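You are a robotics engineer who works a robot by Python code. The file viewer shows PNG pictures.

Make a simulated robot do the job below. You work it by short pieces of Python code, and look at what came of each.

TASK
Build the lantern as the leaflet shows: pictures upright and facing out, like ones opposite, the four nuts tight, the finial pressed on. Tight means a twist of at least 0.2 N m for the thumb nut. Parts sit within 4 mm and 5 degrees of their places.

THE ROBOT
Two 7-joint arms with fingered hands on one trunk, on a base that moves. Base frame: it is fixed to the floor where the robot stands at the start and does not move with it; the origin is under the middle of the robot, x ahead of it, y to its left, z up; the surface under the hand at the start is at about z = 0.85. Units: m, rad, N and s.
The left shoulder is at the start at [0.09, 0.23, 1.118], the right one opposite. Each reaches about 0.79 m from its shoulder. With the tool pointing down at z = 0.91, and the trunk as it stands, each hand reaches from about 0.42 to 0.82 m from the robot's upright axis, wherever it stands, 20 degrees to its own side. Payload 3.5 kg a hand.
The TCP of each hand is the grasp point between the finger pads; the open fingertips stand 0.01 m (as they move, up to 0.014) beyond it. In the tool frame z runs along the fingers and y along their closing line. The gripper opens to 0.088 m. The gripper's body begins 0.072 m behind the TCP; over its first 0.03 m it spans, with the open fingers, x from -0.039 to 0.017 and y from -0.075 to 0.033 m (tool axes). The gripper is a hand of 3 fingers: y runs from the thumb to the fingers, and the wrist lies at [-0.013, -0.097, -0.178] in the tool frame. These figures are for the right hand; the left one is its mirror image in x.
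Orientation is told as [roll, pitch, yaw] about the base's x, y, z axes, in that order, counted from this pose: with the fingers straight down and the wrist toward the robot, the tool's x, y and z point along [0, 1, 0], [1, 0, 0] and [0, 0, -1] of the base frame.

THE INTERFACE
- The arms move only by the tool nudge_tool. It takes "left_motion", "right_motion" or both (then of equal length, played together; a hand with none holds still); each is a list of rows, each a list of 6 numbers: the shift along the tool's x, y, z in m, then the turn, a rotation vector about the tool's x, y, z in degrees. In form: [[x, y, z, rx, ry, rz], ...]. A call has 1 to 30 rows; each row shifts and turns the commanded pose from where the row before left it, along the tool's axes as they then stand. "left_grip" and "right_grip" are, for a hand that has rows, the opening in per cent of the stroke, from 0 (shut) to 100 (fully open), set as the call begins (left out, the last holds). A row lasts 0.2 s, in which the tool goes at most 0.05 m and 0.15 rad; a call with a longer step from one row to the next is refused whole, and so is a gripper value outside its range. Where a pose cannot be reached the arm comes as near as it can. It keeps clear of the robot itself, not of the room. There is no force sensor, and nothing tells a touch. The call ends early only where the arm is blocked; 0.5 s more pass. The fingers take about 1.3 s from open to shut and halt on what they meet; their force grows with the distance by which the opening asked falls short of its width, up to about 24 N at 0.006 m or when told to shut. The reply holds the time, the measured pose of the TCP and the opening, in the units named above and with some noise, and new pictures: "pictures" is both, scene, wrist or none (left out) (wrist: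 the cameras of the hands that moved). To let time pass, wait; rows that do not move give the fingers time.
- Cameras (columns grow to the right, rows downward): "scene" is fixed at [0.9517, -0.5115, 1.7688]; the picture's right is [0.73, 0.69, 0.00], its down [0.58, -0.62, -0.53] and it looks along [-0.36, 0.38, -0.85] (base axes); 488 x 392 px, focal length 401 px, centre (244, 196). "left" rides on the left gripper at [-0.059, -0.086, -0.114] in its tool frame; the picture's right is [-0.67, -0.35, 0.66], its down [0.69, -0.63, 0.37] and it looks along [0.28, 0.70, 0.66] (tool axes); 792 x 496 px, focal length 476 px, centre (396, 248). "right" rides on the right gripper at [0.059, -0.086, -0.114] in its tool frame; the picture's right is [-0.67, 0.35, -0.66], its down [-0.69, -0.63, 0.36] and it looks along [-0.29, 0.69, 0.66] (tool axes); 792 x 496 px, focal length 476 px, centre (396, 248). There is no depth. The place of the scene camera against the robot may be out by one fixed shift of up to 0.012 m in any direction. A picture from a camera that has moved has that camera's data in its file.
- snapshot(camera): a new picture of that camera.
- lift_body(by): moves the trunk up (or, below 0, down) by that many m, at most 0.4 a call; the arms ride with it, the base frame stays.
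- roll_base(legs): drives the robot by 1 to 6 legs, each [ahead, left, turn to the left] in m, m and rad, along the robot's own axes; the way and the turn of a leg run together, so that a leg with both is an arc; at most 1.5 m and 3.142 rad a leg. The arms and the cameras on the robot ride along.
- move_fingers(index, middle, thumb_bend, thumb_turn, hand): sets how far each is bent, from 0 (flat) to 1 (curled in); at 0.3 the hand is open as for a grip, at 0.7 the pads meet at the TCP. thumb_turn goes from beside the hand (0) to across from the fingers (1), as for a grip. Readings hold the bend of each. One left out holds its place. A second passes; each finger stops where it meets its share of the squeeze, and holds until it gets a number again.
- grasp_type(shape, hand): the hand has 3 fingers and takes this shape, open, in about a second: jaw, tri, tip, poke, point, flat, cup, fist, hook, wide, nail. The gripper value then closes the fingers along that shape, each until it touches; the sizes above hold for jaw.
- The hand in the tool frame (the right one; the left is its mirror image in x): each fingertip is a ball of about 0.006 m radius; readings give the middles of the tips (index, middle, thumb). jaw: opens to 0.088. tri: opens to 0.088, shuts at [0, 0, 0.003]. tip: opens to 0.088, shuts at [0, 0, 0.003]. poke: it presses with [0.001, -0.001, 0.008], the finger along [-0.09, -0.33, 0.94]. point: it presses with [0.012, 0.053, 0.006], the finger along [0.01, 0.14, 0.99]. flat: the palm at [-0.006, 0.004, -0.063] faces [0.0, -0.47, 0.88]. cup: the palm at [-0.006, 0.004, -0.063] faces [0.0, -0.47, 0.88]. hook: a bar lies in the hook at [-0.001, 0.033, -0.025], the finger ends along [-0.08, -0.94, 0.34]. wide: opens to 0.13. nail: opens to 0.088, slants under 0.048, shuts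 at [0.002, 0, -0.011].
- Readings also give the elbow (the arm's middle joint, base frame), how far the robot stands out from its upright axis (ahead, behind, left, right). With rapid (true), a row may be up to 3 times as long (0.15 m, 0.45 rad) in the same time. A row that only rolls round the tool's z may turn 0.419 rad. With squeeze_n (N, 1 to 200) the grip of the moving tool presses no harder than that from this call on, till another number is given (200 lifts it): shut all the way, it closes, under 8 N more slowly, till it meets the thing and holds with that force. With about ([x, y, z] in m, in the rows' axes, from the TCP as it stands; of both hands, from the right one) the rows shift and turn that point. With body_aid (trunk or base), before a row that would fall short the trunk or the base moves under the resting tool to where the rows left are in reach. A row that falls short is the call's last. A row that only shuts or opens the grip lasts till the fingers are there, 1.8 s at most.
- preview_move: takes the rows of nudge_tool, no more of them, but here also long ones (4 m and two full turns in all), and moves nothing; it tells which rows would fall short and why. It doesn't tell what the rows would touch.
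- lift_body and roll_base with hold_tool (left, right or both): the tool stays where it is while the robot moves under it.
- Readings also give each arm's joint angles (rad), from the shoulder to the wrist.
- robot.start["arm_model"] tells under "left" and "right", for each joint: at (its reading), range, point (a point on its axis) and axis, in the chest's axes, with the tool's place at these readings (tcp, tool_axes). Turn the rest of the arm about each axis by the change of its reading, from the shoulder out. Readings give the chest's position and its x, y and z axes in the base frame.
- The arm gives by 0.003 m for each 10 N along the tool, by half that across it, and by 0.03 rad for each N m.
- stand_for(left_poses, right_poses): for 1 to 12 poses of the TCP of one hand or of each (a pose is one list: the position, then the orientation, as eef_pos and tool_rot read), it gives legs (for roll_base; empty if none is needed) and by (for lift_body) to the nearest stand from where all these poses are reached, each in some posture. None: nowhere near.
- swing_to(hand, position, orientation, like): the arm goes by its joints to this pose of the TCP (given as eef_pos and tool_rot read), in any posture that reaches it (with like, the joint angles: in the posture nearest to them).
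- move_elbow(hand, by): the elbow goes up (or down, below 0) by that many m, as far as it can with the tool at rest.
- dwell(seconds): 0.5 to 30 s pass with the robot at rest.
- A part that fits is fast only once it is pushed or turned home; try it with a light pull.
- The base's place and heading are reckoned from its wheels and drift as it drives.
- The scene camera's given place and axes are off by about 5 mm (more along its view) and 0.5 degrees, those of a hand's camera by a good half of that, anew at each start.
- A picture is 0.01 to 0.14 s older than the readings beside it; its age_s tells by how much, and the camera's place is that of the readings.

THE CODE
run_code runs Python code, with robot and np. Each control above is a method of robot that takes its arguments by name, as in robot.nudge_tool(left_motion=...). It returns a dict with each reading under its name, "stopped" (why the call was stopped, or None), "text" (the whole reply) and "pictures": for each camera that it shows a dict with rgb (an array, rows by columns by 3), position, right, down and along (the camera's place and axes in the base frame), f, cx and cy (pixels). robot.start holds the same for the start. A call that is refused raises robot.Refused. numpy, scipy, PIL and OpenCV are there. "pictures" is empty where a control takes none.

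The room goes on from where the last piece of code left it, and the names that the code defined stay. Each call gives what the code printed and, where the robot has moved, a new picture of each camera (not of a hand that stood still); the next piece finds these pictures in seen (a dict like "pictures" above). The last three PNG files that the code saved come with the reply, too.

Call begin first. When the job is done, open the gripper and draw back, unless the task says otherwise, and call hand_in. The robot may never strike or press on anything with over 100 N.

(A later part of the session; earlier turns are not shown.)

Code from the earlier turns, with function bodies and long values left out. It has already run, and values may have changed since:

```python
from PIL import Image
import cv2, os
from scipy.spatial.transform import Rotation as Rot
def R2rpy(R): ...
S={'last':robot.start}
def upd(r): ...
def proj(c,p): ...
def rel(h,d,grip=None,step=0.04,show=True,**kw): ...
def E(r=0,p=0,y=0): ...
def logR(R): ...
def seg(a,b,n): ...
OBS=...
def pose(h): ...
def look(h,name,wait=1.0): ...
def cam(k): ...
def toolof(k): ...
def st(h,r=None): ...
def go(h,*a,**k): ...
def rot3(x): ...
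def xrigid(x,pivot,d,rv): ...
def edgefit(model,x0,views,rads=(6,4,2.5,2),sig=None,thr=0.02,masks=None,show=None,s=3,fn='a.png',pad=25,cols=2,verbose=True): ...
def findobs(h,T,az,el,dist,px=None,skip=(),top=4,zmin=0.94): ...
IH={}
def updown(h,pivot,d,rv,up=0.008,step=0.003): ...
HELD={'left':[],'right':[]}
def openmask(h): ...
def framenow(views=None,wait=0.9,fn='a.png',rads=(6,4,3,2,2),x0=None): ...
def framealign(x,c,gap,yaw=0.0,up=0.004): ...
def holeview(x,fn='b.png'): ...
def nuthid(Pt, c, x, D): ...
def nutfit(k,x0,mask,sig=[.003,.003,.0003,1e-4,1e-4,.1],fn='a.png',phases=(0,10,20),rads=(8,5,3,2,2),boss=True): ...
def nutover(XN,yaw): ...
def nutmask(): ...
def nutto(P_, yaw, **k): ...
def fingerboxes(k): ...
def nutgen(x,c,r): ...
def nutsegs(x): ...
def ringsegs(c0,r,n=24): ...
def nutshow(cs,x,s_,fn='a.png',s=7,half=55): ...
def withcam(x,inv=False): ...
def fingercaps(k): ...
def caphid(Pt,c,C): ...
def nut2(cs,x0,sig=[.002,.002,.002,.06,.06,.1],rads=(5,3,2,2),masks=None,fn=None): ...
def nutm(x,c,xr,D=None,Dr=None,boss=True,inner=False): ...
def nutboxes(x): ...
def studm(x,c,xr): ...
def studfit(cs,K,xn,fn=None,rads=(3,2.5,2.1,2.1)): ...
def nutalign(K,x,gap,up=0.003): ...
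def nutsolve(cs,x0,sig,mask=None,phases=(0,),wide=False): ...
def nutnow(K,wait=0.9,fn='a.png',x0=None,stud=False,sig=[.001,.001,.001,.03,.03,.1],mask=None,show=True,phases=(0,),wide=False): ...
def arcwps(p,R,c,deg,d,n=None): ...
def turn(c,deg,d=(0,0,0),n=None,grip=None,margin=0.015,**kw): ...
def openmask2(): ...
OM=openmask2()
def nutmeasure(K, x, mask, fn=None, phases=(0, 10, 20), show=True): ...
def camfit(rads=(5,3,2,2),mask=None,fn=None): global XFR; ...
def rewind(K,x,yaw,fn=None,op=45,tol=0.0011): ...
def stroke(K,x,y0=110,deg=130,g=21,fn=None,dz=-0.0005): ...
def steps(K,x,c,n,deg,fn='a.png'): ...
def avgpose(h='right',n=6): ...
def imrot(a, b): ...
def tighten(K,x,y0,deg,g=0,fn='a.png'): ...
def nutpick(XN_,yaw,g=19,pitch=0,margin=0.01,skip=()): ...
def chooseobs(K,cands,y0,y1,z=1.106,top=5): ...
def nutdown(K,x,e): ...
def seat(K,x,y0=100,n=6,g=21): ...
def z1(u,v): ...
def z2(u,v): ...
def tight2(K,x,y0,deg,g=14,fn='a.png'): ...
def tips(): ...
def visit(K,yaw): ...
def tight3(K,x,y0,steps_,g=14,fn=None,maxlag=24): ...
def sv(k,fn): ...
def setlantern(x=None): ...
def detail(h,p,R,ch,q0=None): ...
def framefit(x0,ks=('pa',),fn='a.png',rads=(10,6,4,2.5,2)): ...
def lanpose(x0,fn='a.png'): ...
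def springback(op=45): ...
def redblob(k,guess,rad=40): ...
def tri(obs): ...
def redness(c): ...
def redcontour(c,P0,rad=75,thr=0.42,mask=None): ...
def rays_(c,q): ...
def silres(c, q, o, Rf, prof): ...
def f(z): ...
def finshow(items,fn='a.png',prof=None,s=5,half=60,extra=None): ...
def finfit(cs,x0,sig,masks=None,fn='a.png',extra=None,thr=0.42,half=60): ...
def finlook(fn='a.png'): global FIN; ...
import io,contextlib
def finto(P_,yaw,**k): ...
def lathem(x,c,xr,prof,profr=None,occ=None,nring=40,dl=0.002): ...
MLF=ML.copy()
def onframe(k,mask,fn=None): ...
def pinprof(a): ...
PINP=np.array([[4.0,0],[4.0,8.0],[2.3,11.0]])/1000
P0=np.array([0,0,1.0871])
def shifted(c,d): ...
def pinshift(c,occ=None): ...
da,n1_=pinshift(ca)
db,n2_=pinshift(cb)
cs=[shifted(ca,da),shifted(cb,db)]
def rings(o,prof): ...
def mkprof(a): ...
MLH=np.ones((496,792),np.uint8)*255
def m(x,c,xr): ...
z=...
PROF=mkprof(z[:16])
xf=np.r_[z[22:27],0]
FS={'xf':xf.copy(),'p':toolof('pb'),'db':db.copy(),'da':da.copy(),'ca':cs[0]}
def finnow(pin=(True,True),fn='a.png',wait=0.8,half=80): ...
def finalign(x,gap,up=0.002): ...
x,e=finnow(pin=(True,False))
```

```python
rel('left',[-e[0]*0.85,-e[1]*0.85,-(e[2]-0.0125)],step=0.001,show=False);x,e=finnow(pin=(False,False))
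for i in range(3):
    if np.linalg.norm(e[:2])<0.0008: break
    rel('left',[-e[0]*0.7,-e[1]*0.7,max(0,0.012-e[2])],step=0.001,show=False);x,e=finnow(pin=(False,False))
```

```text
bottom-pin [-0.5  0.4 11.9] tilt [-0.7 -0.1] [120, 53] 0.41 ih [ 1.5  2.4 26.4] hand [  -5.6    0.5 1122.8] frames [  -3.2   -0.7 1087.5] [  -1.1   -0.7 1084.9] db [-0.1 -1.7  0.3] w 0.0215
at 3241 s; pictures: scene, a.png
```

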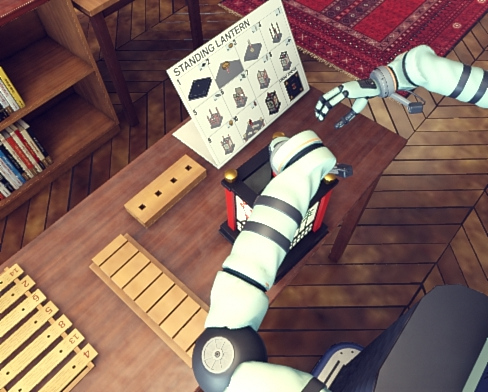

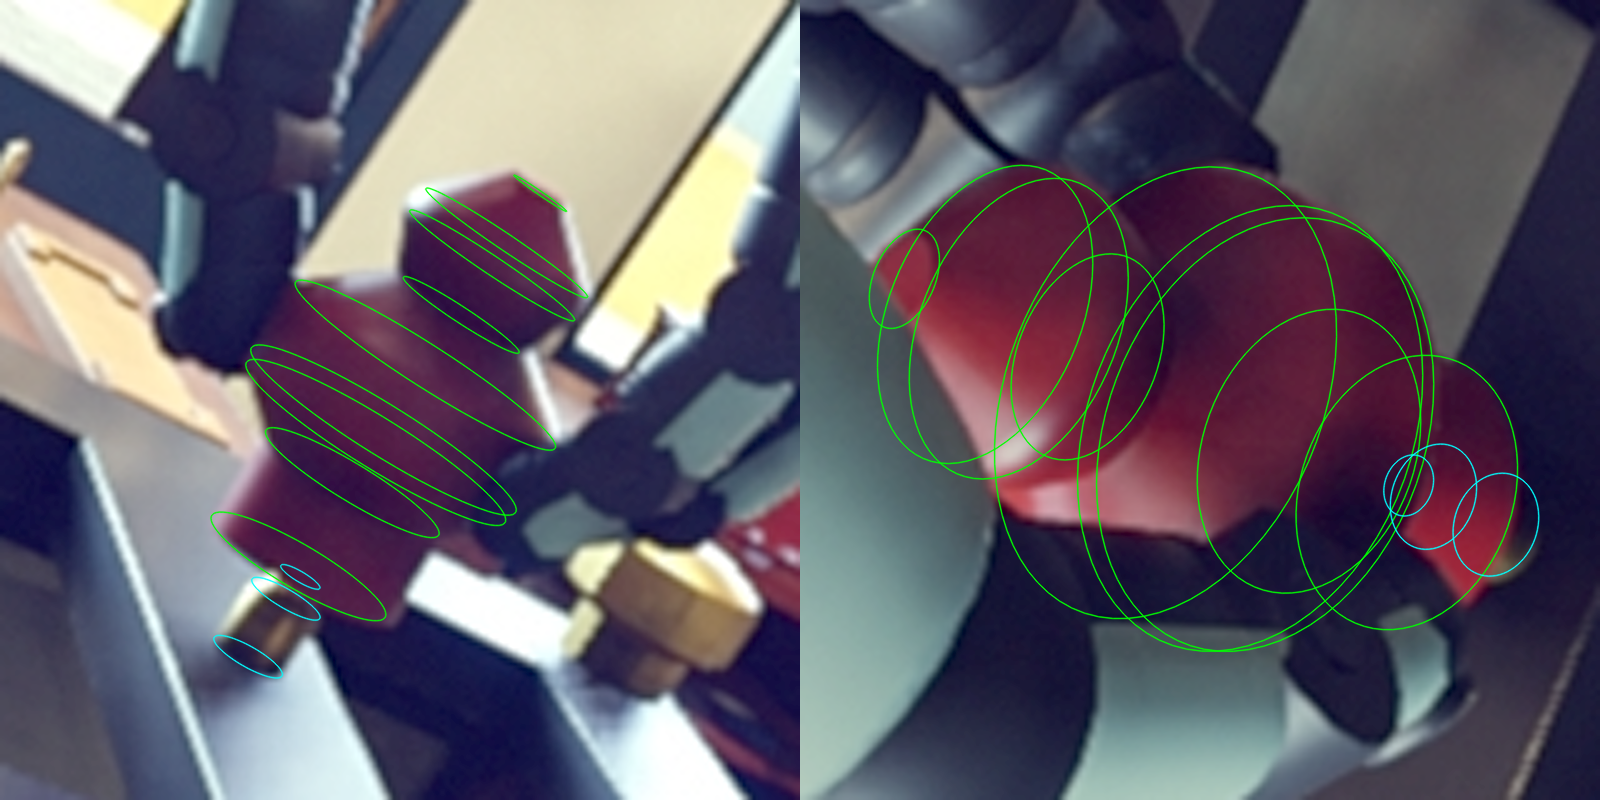

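```python
rel('left',[0,-0.0002,-0.005],step=0.001);x,e=finnow(pin=(False,False))
```

```text
left t 3242.8 p [-0.0043 -0.0003  1.1177] rpy [  0.5  -3.3 -29.9] w 0.0215 q [ 1.35  0.38 -1.06  1.55  1.29 -1.45  1.18] stop None
   moved mm [ 1.2 -0.9 -5.3]
bottom-pin [ 0.8 -0.7  8.4] tilt [-0.9 -2.4] [134, 50] 0.51 ih [ 2.2  3.2 26.6] hand [  -4.3   -1.2 1118.3] frames [  -3.3   -0.7 1087.4] [   0.1   -1.5 1083.8] db [-0.1 -1.7  0.3] w 0.022
at 3244 s; pictures: scene, left, a.png
```

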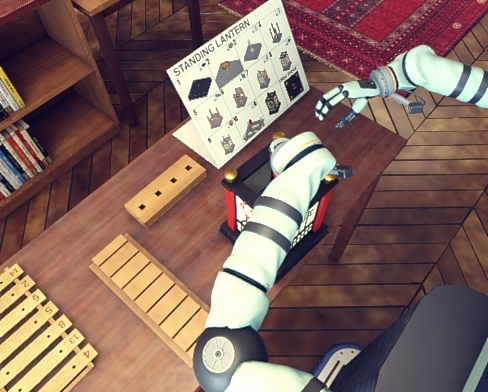

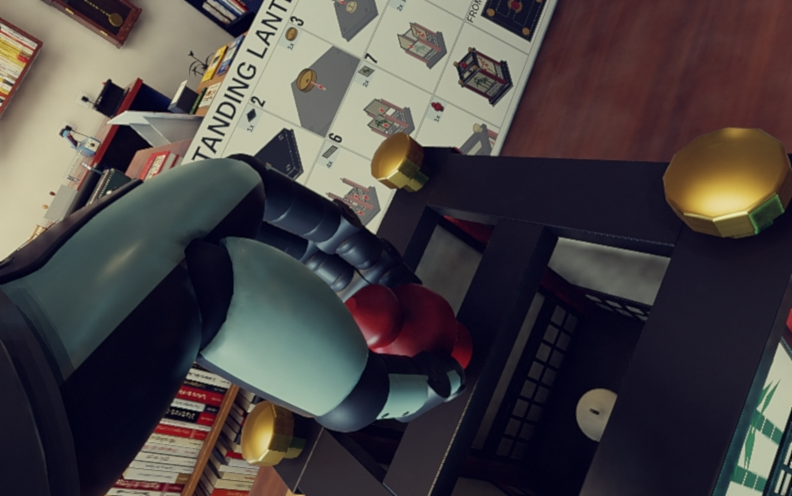

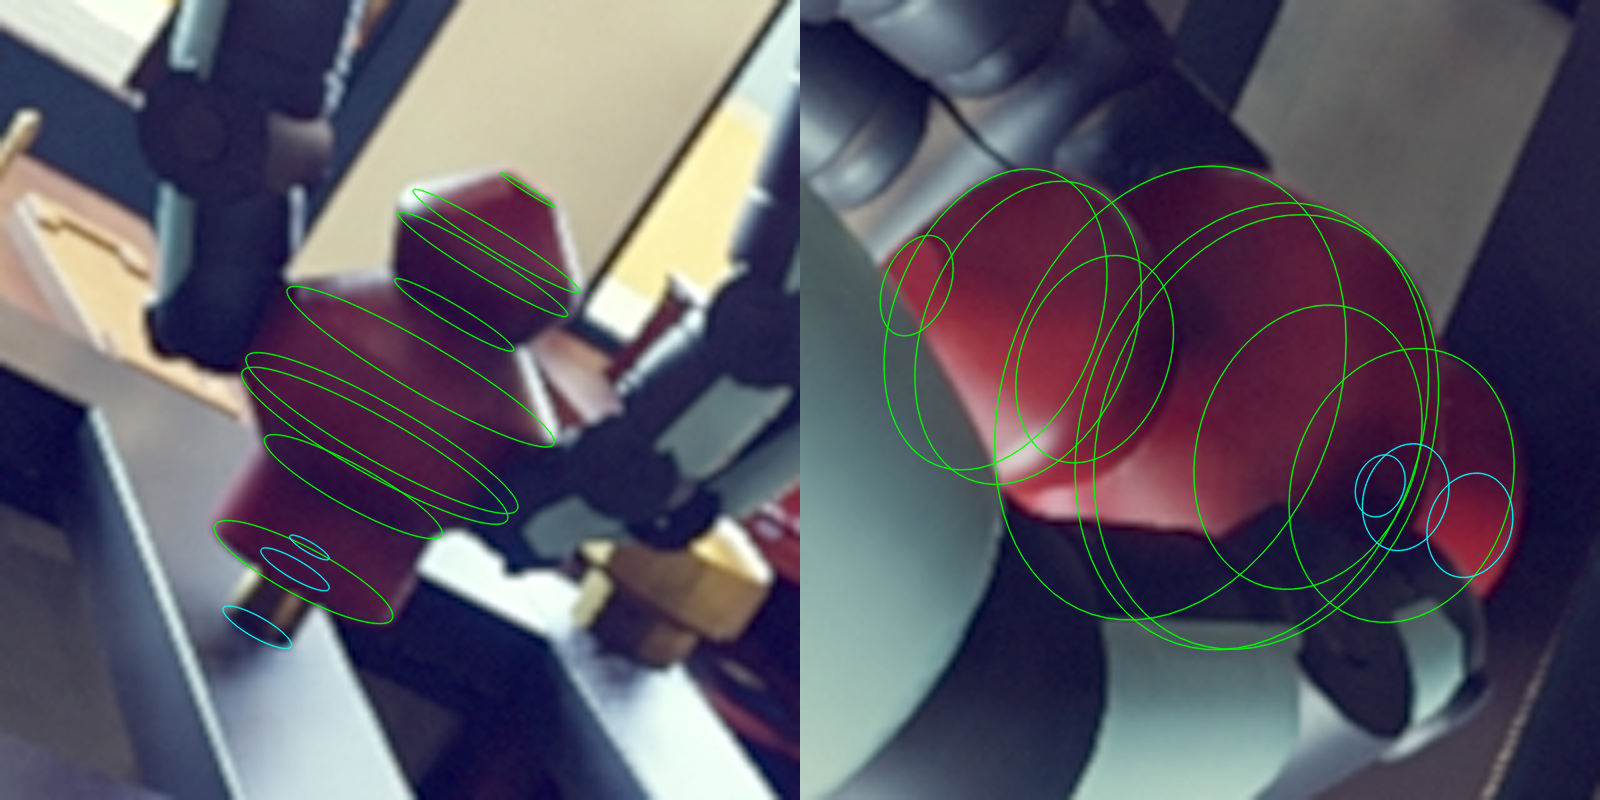

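```python
rel('left',[-0.0006,0.0006,-0.004],step=0.001);x,e=finnow(pin=(False,False))
```

```text
left t 3244.9 p [-0.0049 -0.0003  1.1157] rpy [  0.5  -3.3 -29.9] w 0.0208 q [ 1.34  0.38 -1.06  1.55  1.28 -1.44  1.18] stop None
   moved mm [-0.6 -0.  -1.9]
bottom-pin [ 0.2 -0.1  4.5] tilt [-0.7 -1.3] [104, 52] 0.5 ih [ 0.6  0.8 24.6] hand [  -4.4   -0.8 1115.3] frames [  -2.9   -1.4 1087.6] [  -2.1   -0.9 1086.8] db [-0.1 -1.7  0.3] w 0.0199
at 3246 s; pictures: scene, left, a.png
```

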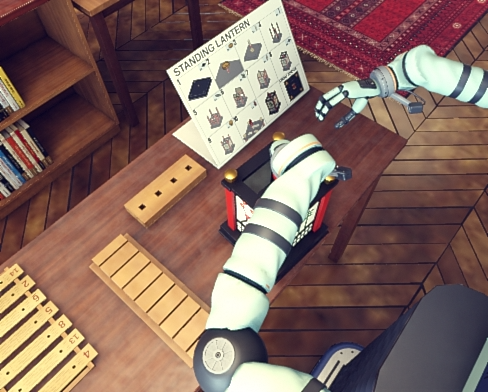

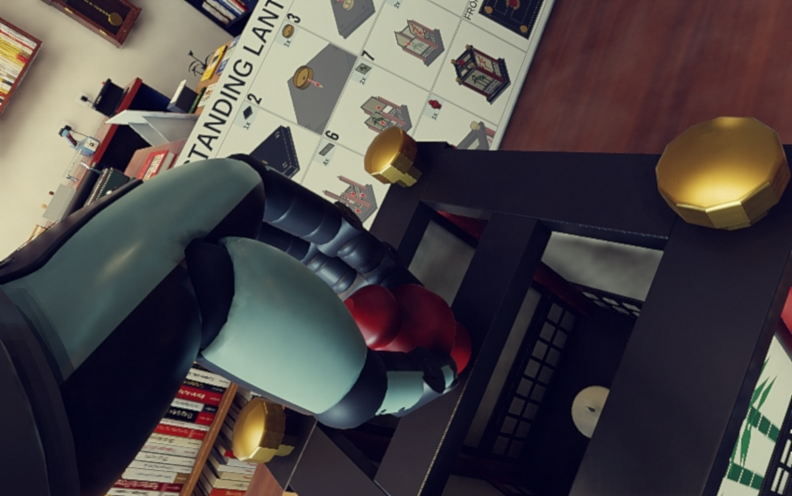

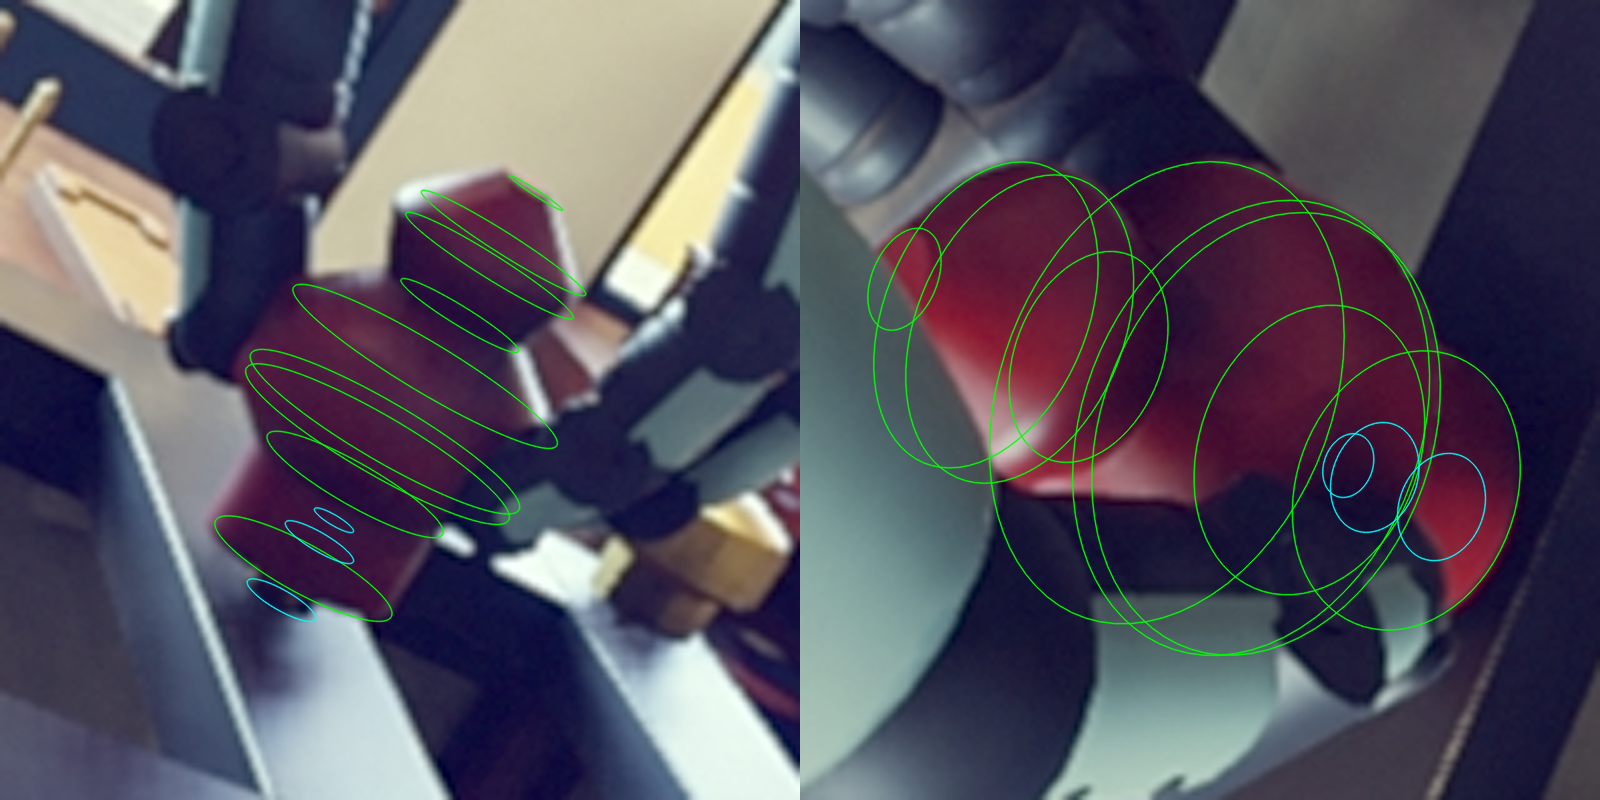

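```python
upd(robot.nudge_tool(left_motion=[[0]*6]));print((np.array(S['last']['left_fingertips'])*1000).round(1).tolist(),S['last']['left_bend']);st('left')
```

```text
[[-3.5, 15.6, 3.0], [9.2, 14.9, 3.1], [-1.5, -14.9, 2.0]] [0.61, 0.62, 0.61, 1.0]
left t 3246.2 p [-0.0048 -0.0001  1.1156] rpy [  0.5  -3.3 -29.9] w 0.0205 q [ 1.34  0.38 -1.06  1.55  1.28 -1.44  1.18] stop None
at 3246 s; pictures: scene
```

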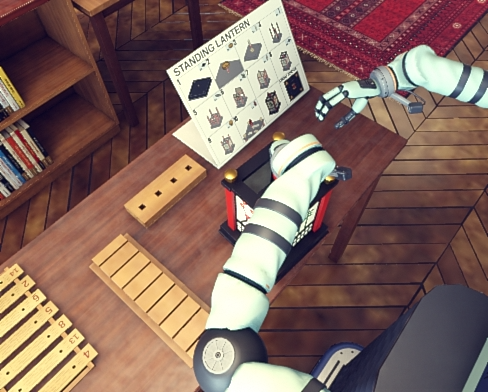

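```python
look('right','pa',0.3);look('left','pb',0)
def upz(k,P_,half=70,s=7,g=0.55):
    c=cam(k);u=proj(c,P_);d=proj(c,np.array(P_)+[0,0,0.01])-u;a=np.degrees(np.arctan2(d[0],-d[1]))
    M=cv2.getRotationMatrix2D((float(u[0]),float(u[1])),a,s);M[:,2]+=[half*s-u[0],half*s-u[1]]
    return (255*(cv2.warpAffine(np.asarray(c['rgb'],np.uint8),M,(2*half*s,2*half*s),flags=cv2.INTER_CUBIC)/255.)**g).astype(np.uint8)
Image.fromarray(np.hstack([upz('pa',[-0.002,0,1.112],55,7),upz('pb',[-0.002,0,1.112],96,4)[:768,:768].repeat(1,0) if False else cv2.resize(upz('pb',[-0.002,0,1.112],96,4),(770,770))])).save('a.png')
```

```text
at 3247 s; pictures: scene, a.png
```

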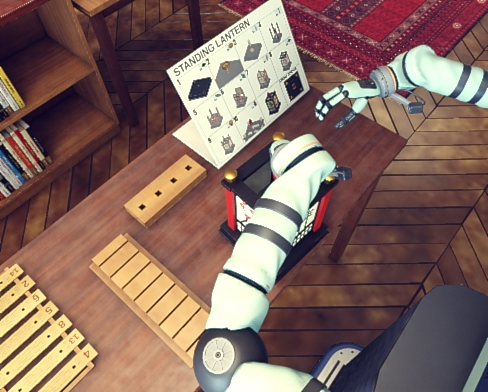

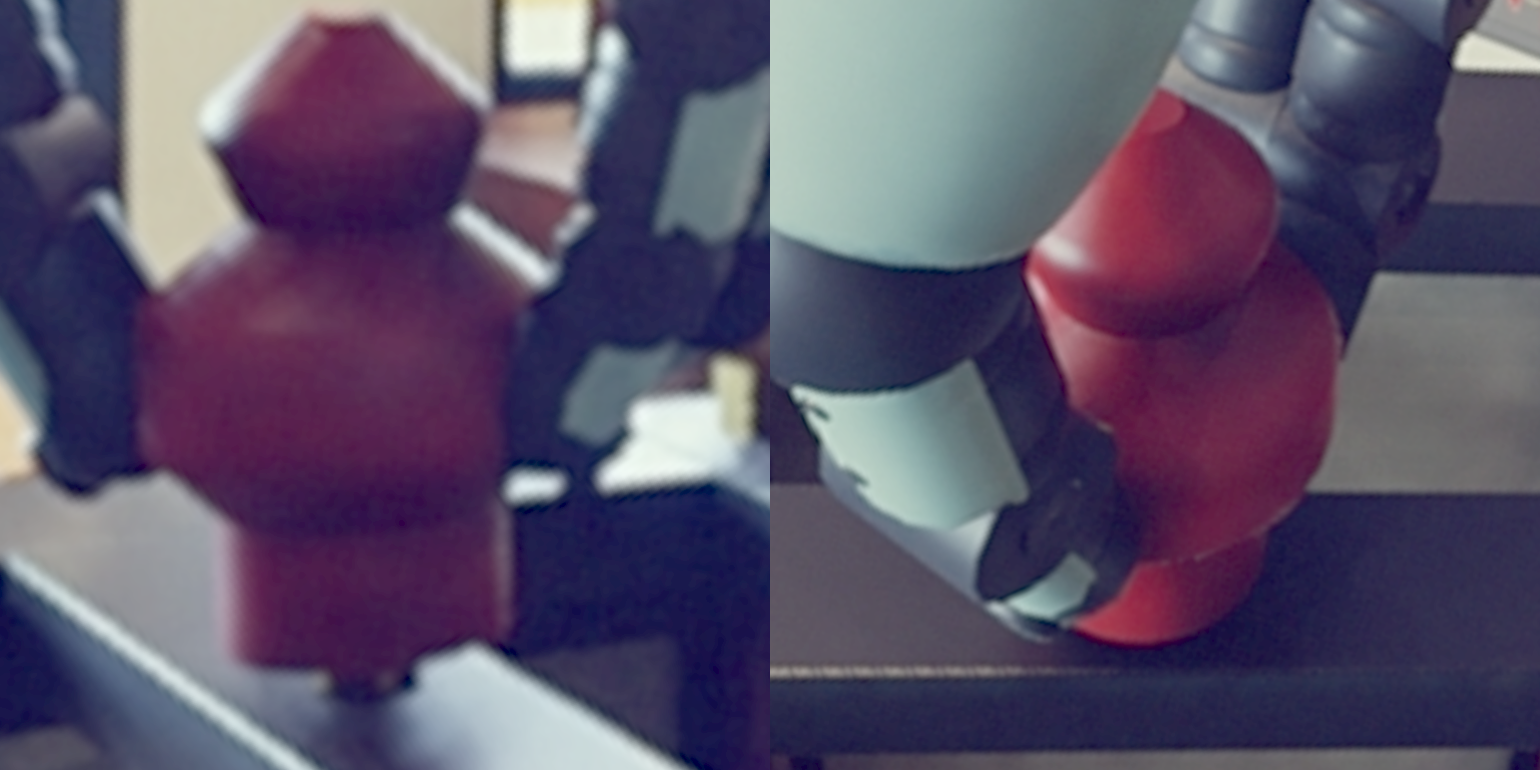

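```python
def sidepic(fn='b.png'):
    Image.fromarray(np.hstack([upz('pa',[-0.002,0,1.112],55,7),cv2.resize(upz('pb',[-0.002,0,1.112],96,4),(770,770))])).save(fn)
rel('left',[0.0004,0,-0.003],step=0.001);x,e=finnow(pin=(False,False),fn=None);sidepic()
print((np.array(S['last']['left_fingertips'])*1000).round(1).tolist(),S['last']['left_bend'])
```

```text
left t 3248.0 p [-0.0054  0.0011  1.1116] rpy [  0.5  -3.3 -29.9] w 0.0205 q [ 1.33  0.38 -1.07  1.55  1.27 -1.44  1.18] stop None
   moved mm [-0.6  1.4 -4.1]
bottom-pin [-0.7 -0.1  0.7] tilt [-2.3 -0.6] [130, 48] 0.49 ih [ 1.   2.2 26.4] hand [  -5.2    0.5 1111. ] frames [  -3.    -1.  1087.6] [  -0.4   -0.7 1084.6] db [-0.1 -1.7  0.3] w 0.0205
[[-4.8, 16.3, 3.4], [10.1, 15.8, 3.7], [-0.7, -15.2, 0.9]] [0.61, 0.62, 0.61, 1.0]
at 3249 s; pictures: scene, left, b.png
```

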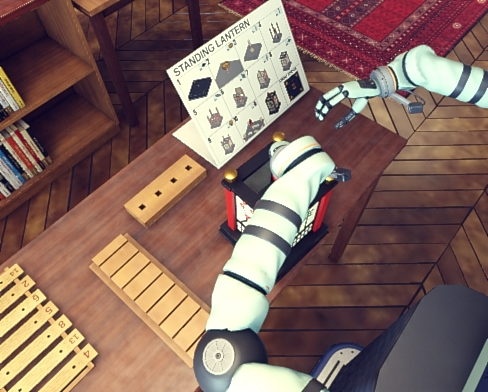

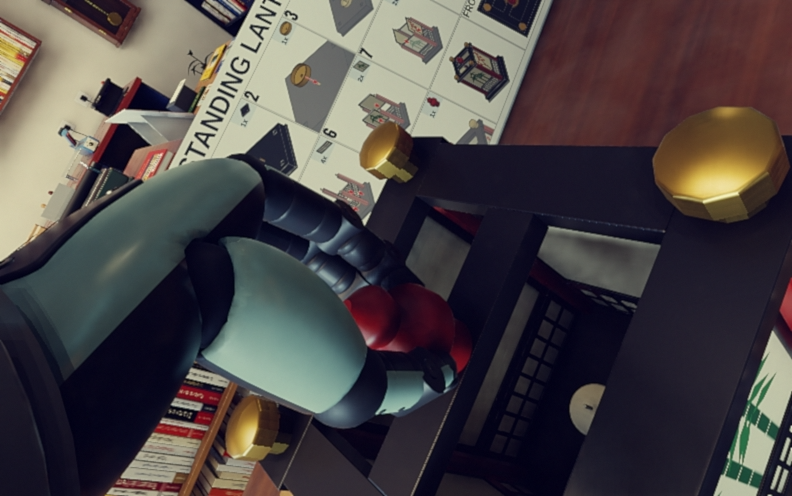

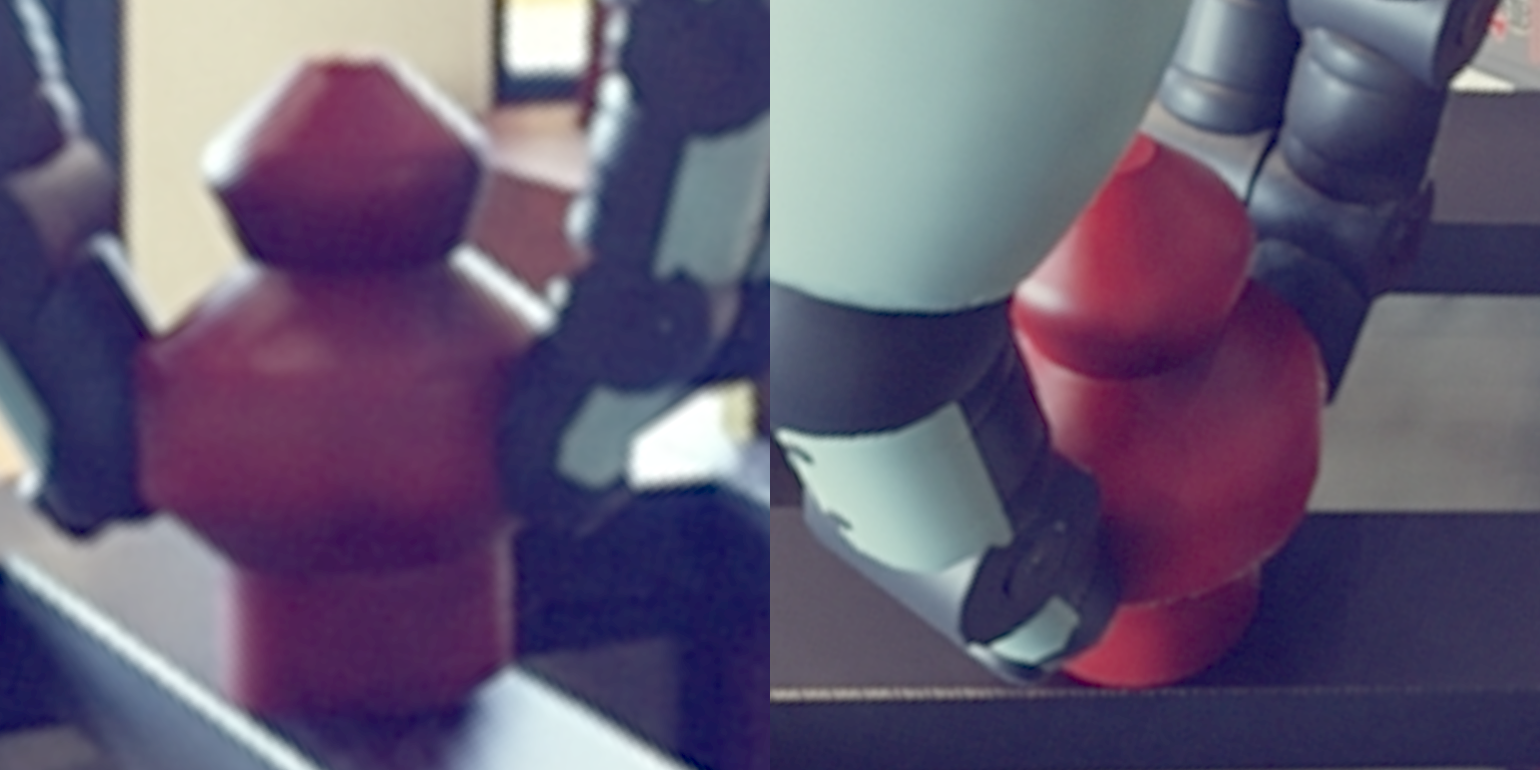

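```python
rel('left',[0.0006,-0.0003,-0.004],step=0.001);x,e=finnow(pin=(False,False),fn=None);sidepic()
print((np.array(S['last']['left_fingertips'])*1000).round(1).tolist(),S['last']['left_bend'])
```

```text
left t 3250.1 p [-0.0059 -0.0013  1.11  ] rpy [  0.5  -3.3 -29.9] w 0.0202 q [ 1.33  0.37 -1.07  1.54  1.27 -1.43  1.17] stop None
   moved mm [-0.5 -2.4 -1.5]
bottom-pin [ 0.1 -0.5  0.1] tilt [-0.5 -0.6] [126, 46] 0.6 ih [ 1.8  2.6 25.6] hand [  -5.3   -1.5 1109.7] frames [  -2.7   -1.3 1086.7] [  -0.8   -1.6 1084.8] db [-0.1 -1.7  0.3] w 0.0204
[[-4.8, 16.3, 3.4], [10.1, 15.8, 3.7], [0.3, -15.0, 1.8]] [0.61, 0.61, 0.61, 1.0]
at 3251 s; pictures: scene, b.png
```

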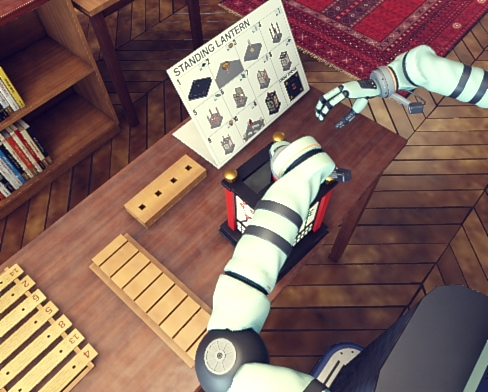

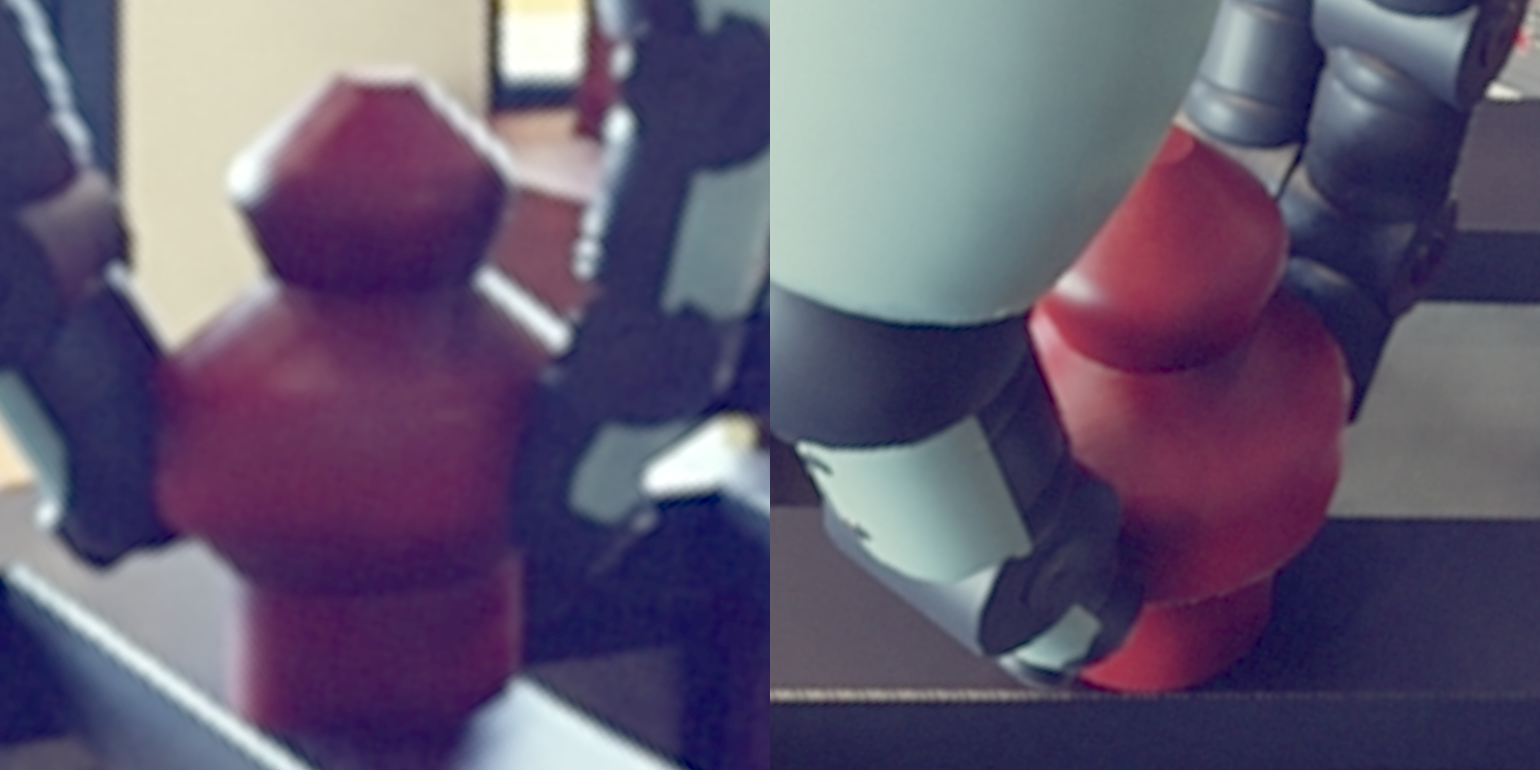

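```python
upd(robot.nudge_tool(left_motion=[[0]*6]*2,left_grip=15));print(S['last']['left_grip_width'],(np.array(S['last']['left_fingertips'])*1000).round(1).tolist())
rel('left',[0,0.0005,-0.0045],step=0.001);x,e=finnow(pin=(False,False),fn=None);sidepic()
print((np.array(S['last']['left_fingertips'])*1000).round(1).tolist(),S['last']['left_bend'])
```

```text
0.0192 [[-4.1, 14.8, 3.8], [9.8, 14.4, 2.8], [0.3, -15.0, 1.8]]
left t 3252.5 p [-0.0053  0.001   1.1084] rpy [  0.5  -3.4 -30.1] w 0.0188 q [ 1.33  0.37 -1.07  1.54  1.26 -1.42  1.17] stop None
   moved mm [ 0.6  3.2 -1.3]
bottom-pin [-0.7 -0.4 -0.1] tilt [-4.7  1.9] [146, 26] 0.36 ih [ 0.8  2.3 24.9] hand [  -5.5    0.1 1108.3] frames [  -2.6   -1.4 1086.7] [  -0.7   -0.9 1084.4] db [-0.1 -1.7  0.3] w 0.0188
[[-6.0, 15.3, 2.9], [8.7, 15.5, 2.7], [-0.8, -13.4, 2.4]] [0.62, 0.62, 0.61, 1.0]
at 3253 s; pictures: scene, b.png
```

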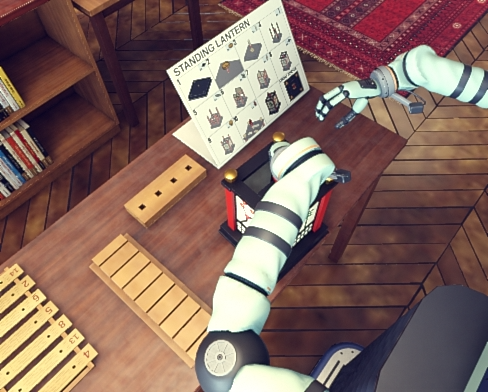

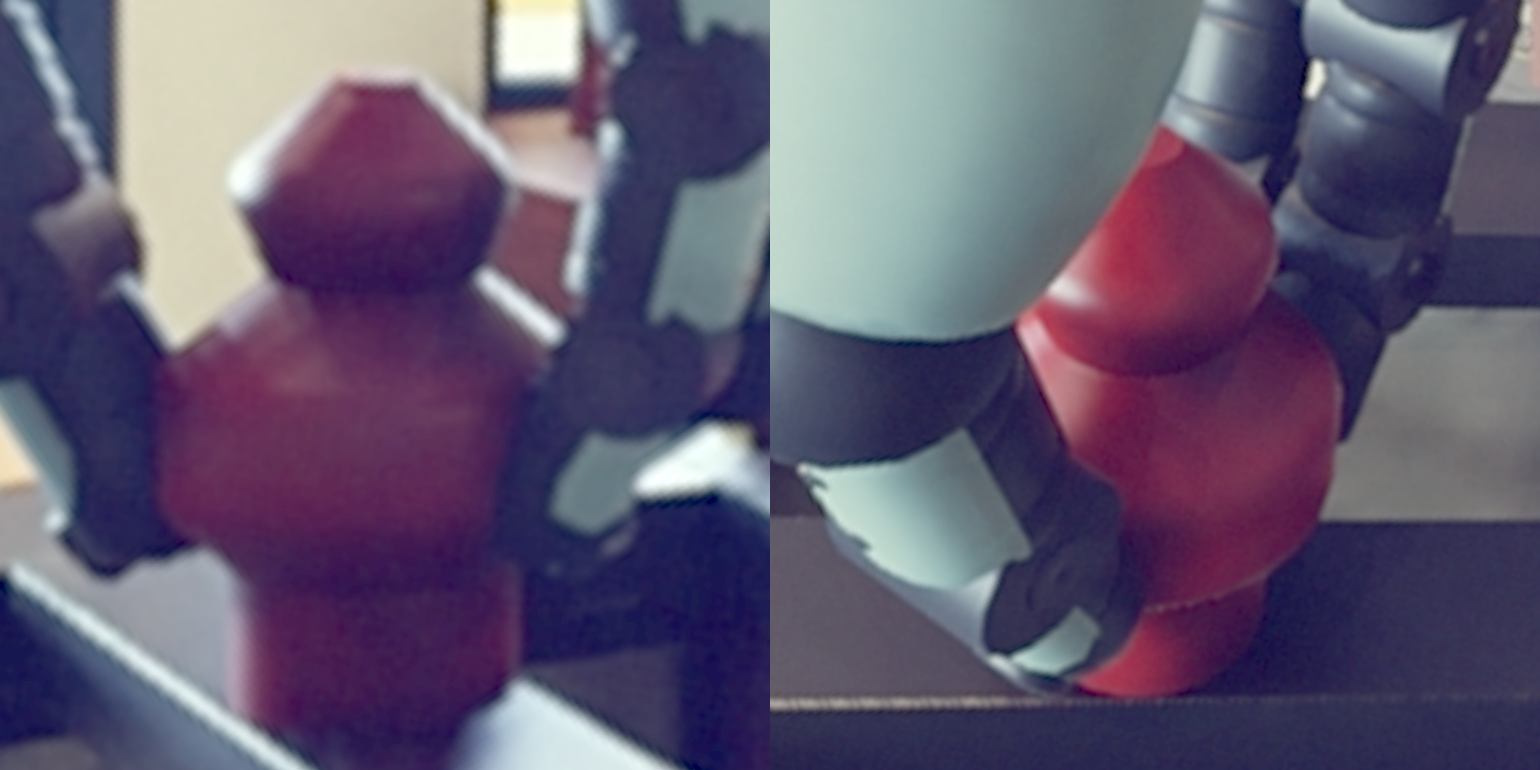

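```python
rel('left',[0,-0.0005,0.0045],step=0.001)
upd(robot.nudge_tool(left_motion=[[0]*6]*2,left_grip=30));upd(robot.nudge_tool(left_motion=[[0]*6]*2,left_grip=50));st('left')
look('right','pa',0.5);look('left','pb',0);sidepic()
```

```text
left t 3254.6 p [-0.0049  0.0003  1.1087] rpy [  0.6  -3.2 -30.2] w 0.0184 q [ 1.33  0.37 -1.07  1.54  1.27 -1.43  1.17] stop None
   moved mm [ 0.4 -0.7  0.3]
left t 3256.8 p [-0.0043 -0.0003  1.1064] rpy [  0.6  -3.1 -30.1] w 0.0435 q [ 1.33  0.37 -1.07  1.54  1.26 -1.43  1.17] stop None
at 3257 s; pictures: scene, left, b.png
```

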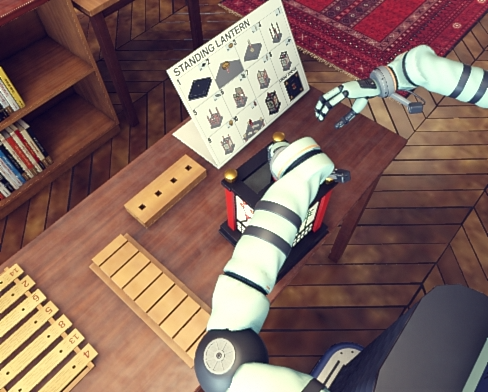

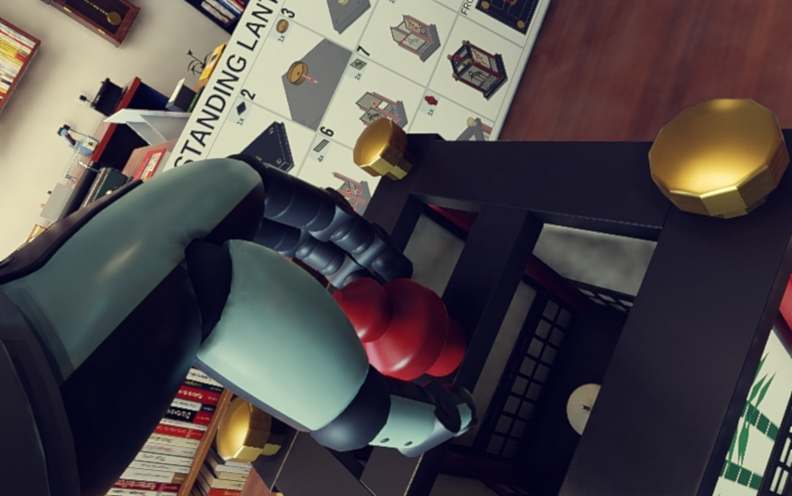

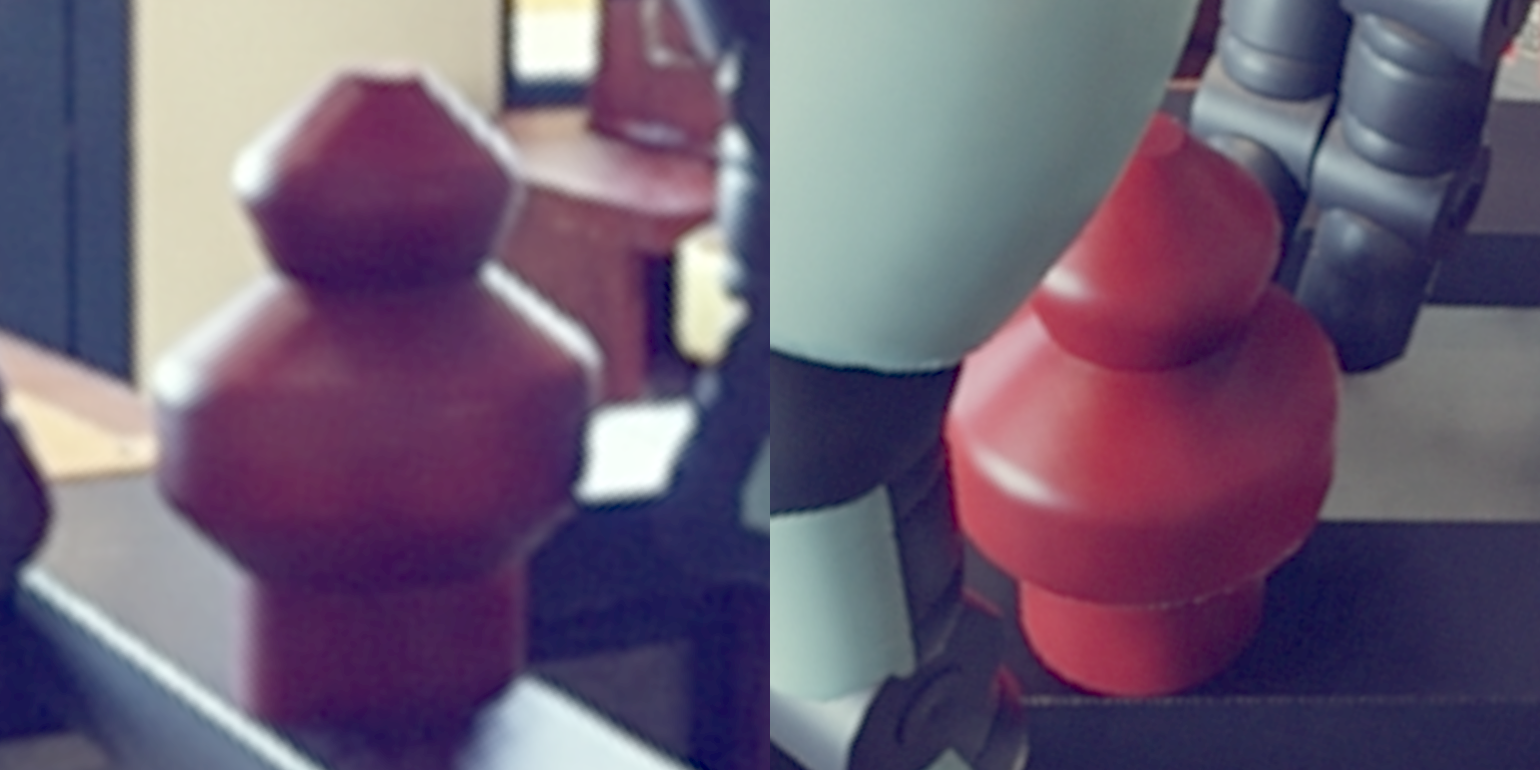

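```python
rel('left',[0,0,0.004],step=0.002)
upd(robot.nudge_tool(left_motion=[[0]*6]*2,left_grip=36))
upd(robot.nudge_tool(left_motion=[[0]*6],left_grip=0,squeeze_n=3));upd(robot.dwell(seconds=1));print(S['last']['left_grip_width'],(np.array(S['last']['left_fingertips'])*1000).round(1).tolist())
look('right','pa',0.2);look('left','pb',0);A0=upz('pa',[-0.002,0,1.112],55,7)
rel('left',[0,0,0.0045],step=0.0012);look('right','pa',0.6);A1=upz('pa',[-0.002,0,1.112],55,7);print(S['last']['left_grip_width'],(np.array(S['last']['left_fingertips'])*1000).round(1).tolist())
Image.fromarray(np.hstack([A0,A1])).save('a.png')
```

```text
left t 3258.1 p [-0.0058  0.0003  1.1115] rpy [  0.6  -3.1 -30.1] w 0.0435 q [ 1.34  0.38 -1.07  1.55  1.27 -1.44  1.18] stop None
   moved mm [-1.4  0.7  5.1]
0.0275 [[-5.3, 20.6, 3.1], [10.1, 19.7, 2.8], [0.0, -18.7, 3.2]]
left t 3262.9 p [-0.0052 -0.      1.1154] rpy [  0.6  -3.1 -30.1] w 0.0269 q [ 1.34  0.38 -1.06  1.55  1.28 -1.44  1.18] stop None
   moved mm [ 0.3 -0.2  4. ]
0.0269 [[-5.3, 20.6, 3.1], [10.1, 19.7, 2.8], [0.0, -18.7, 3.2]]
at 3264 s; pictures: scene, left, a.png
```

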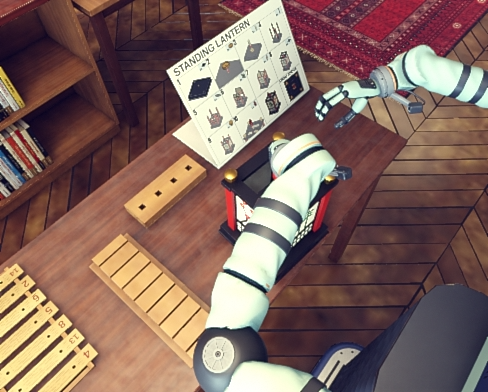

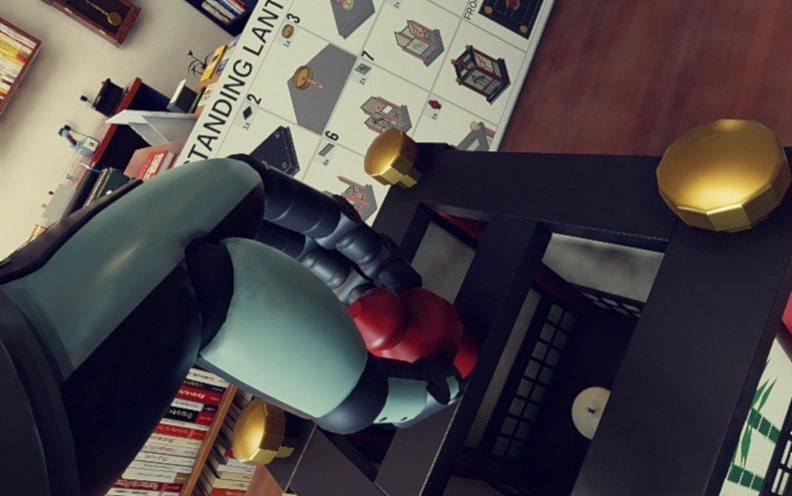

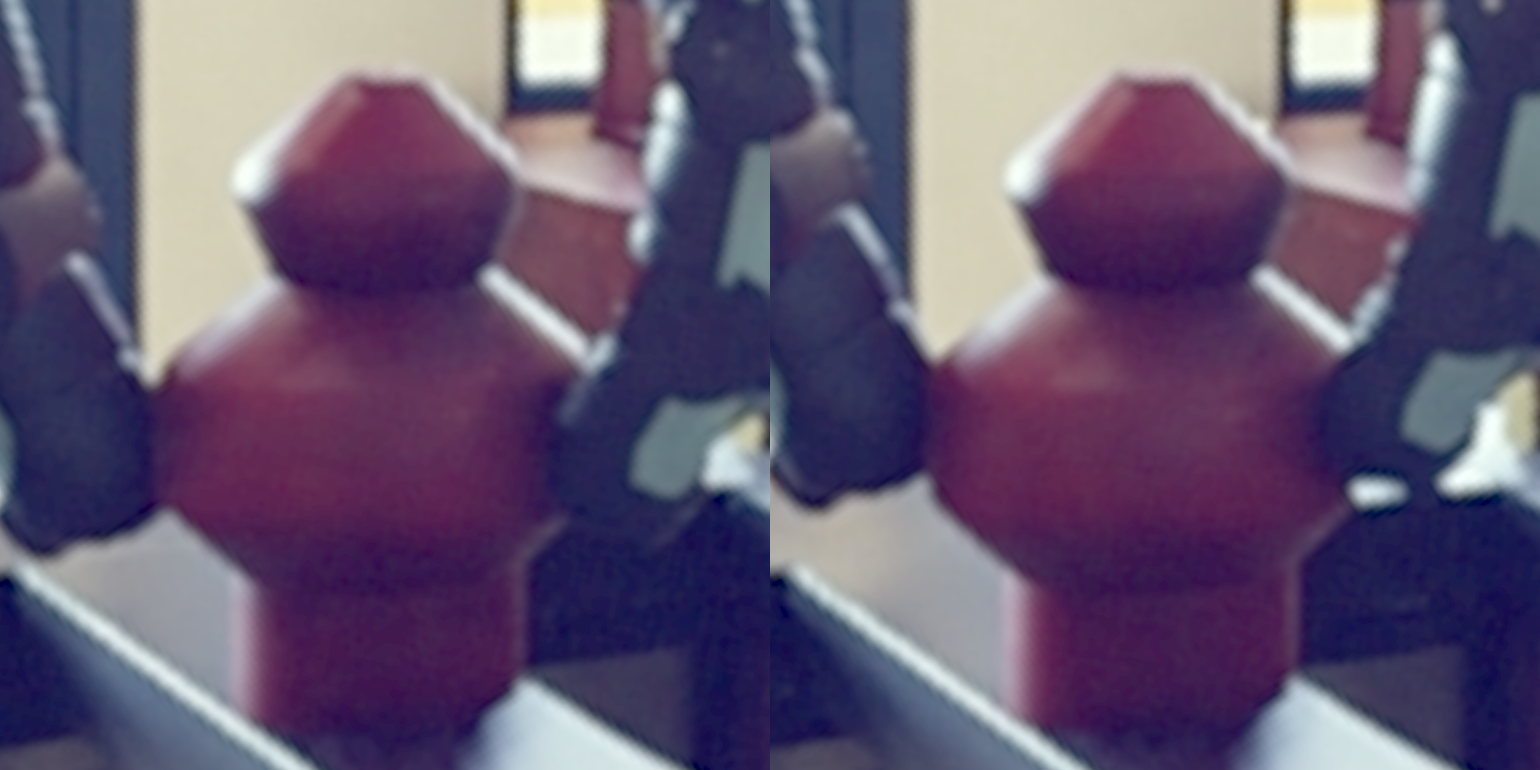

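```python
upd(robot.nudge_tool(left_motion=[[0]*6]*3,left_grip=55,squeeze_n=200));HELD['left']=[]
rel('left',[0,0,0.055],step=0.01)
_setl1=setlantern
def setlantern(x=None):
    _setl1(x);OBS['lantern']=np.vstack([OBS['lantern'],seg([0,0,1.09],[0,0,1.137],5)])
setlantern()
go('left',[-0.04,0.22,1.21],E(0,0,-35),margin=0.025)
with contextlib.redirect_stdout(io.StringIO()): rs=findobs('right',[0,0,0.99],-115,22,0.46,px=(200,240))
print([(round(r_[0],2),r_[1].round(3),np.degrees(R2rpy(r_[2])).round(),r_[4],r_[5]) for r_ in rs[:3]])
with contextlib.redirect_stdout(io.StringIO()): ls=findobs('left',[0,0,0.99],115,22,0.46,px=(600,240))
print([(round(r_[0],2),r_[1].round(3),np.degrees(R2rpy(r_[2])).round(),r_[4],r_[5]) for r_ in ls[:3]])
```

```text
left t 3266.9 p [-0.0041  0.0002  1.1712] rpy [  0.6  -3.1 -30.1] w 0.0463 q [ 1.44  0.4  -1.01  1.55  1.42 -1.53  1.19] stop None
   moved mm [ 2.2  0.9 55.2]
left t 3269.4 p [-0.0391  0.2211  1.2093] rpy [ -0.4  -0.2 -34.7] w 0.0463 q [ 1.22  1.   -0.77  1.85  1.83 -1.54  0.78] stop None
   err mm [ 0.9  1.1 -0.7] deg [-0.4  0.1  0.3] clear (0.181, 'palm', 'lantern')
[(np.float64(1.57), array([-0.073, -0.297,  1.097]), array([ 28., -31.,  39.]), (0.247, 'palm', 'lantern'), np.float64(0.176)), (np.float64(1.56), array([-0.069, -0.292,  1.112]), array([ 12., -36.,  54.]), (0.24, 'palm', 'lantern'), np.float64(0.167)), (np.float64(1.55), array([-0.08 , -0.3  ,  1.083]), array([ 41., -24.,  27.]), (0.242, 'wrist', 'table'), np.float64(0.182))]
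[(np.float64(1.4), array([-0.114,  0.298,  1.055]), array([-67.,   6.,  -6.]), (0.195, 'palm', 'table'), np.float64(0.198)), (np.float64(1.4), array([-0.129,  0.292,  1.052]), array([-74.,  19.,  -1.]), (0.18, 'palm', 'table'), np.float64(0.199)), (np.float64(1.39), array([-0.1  ,  0.301,  1.063]), array([-60.,  -5., -11.]), (0.213, 'wrist', 'table'), np.float64(0.195))]
at 3269 s; pictures: scene, left
```

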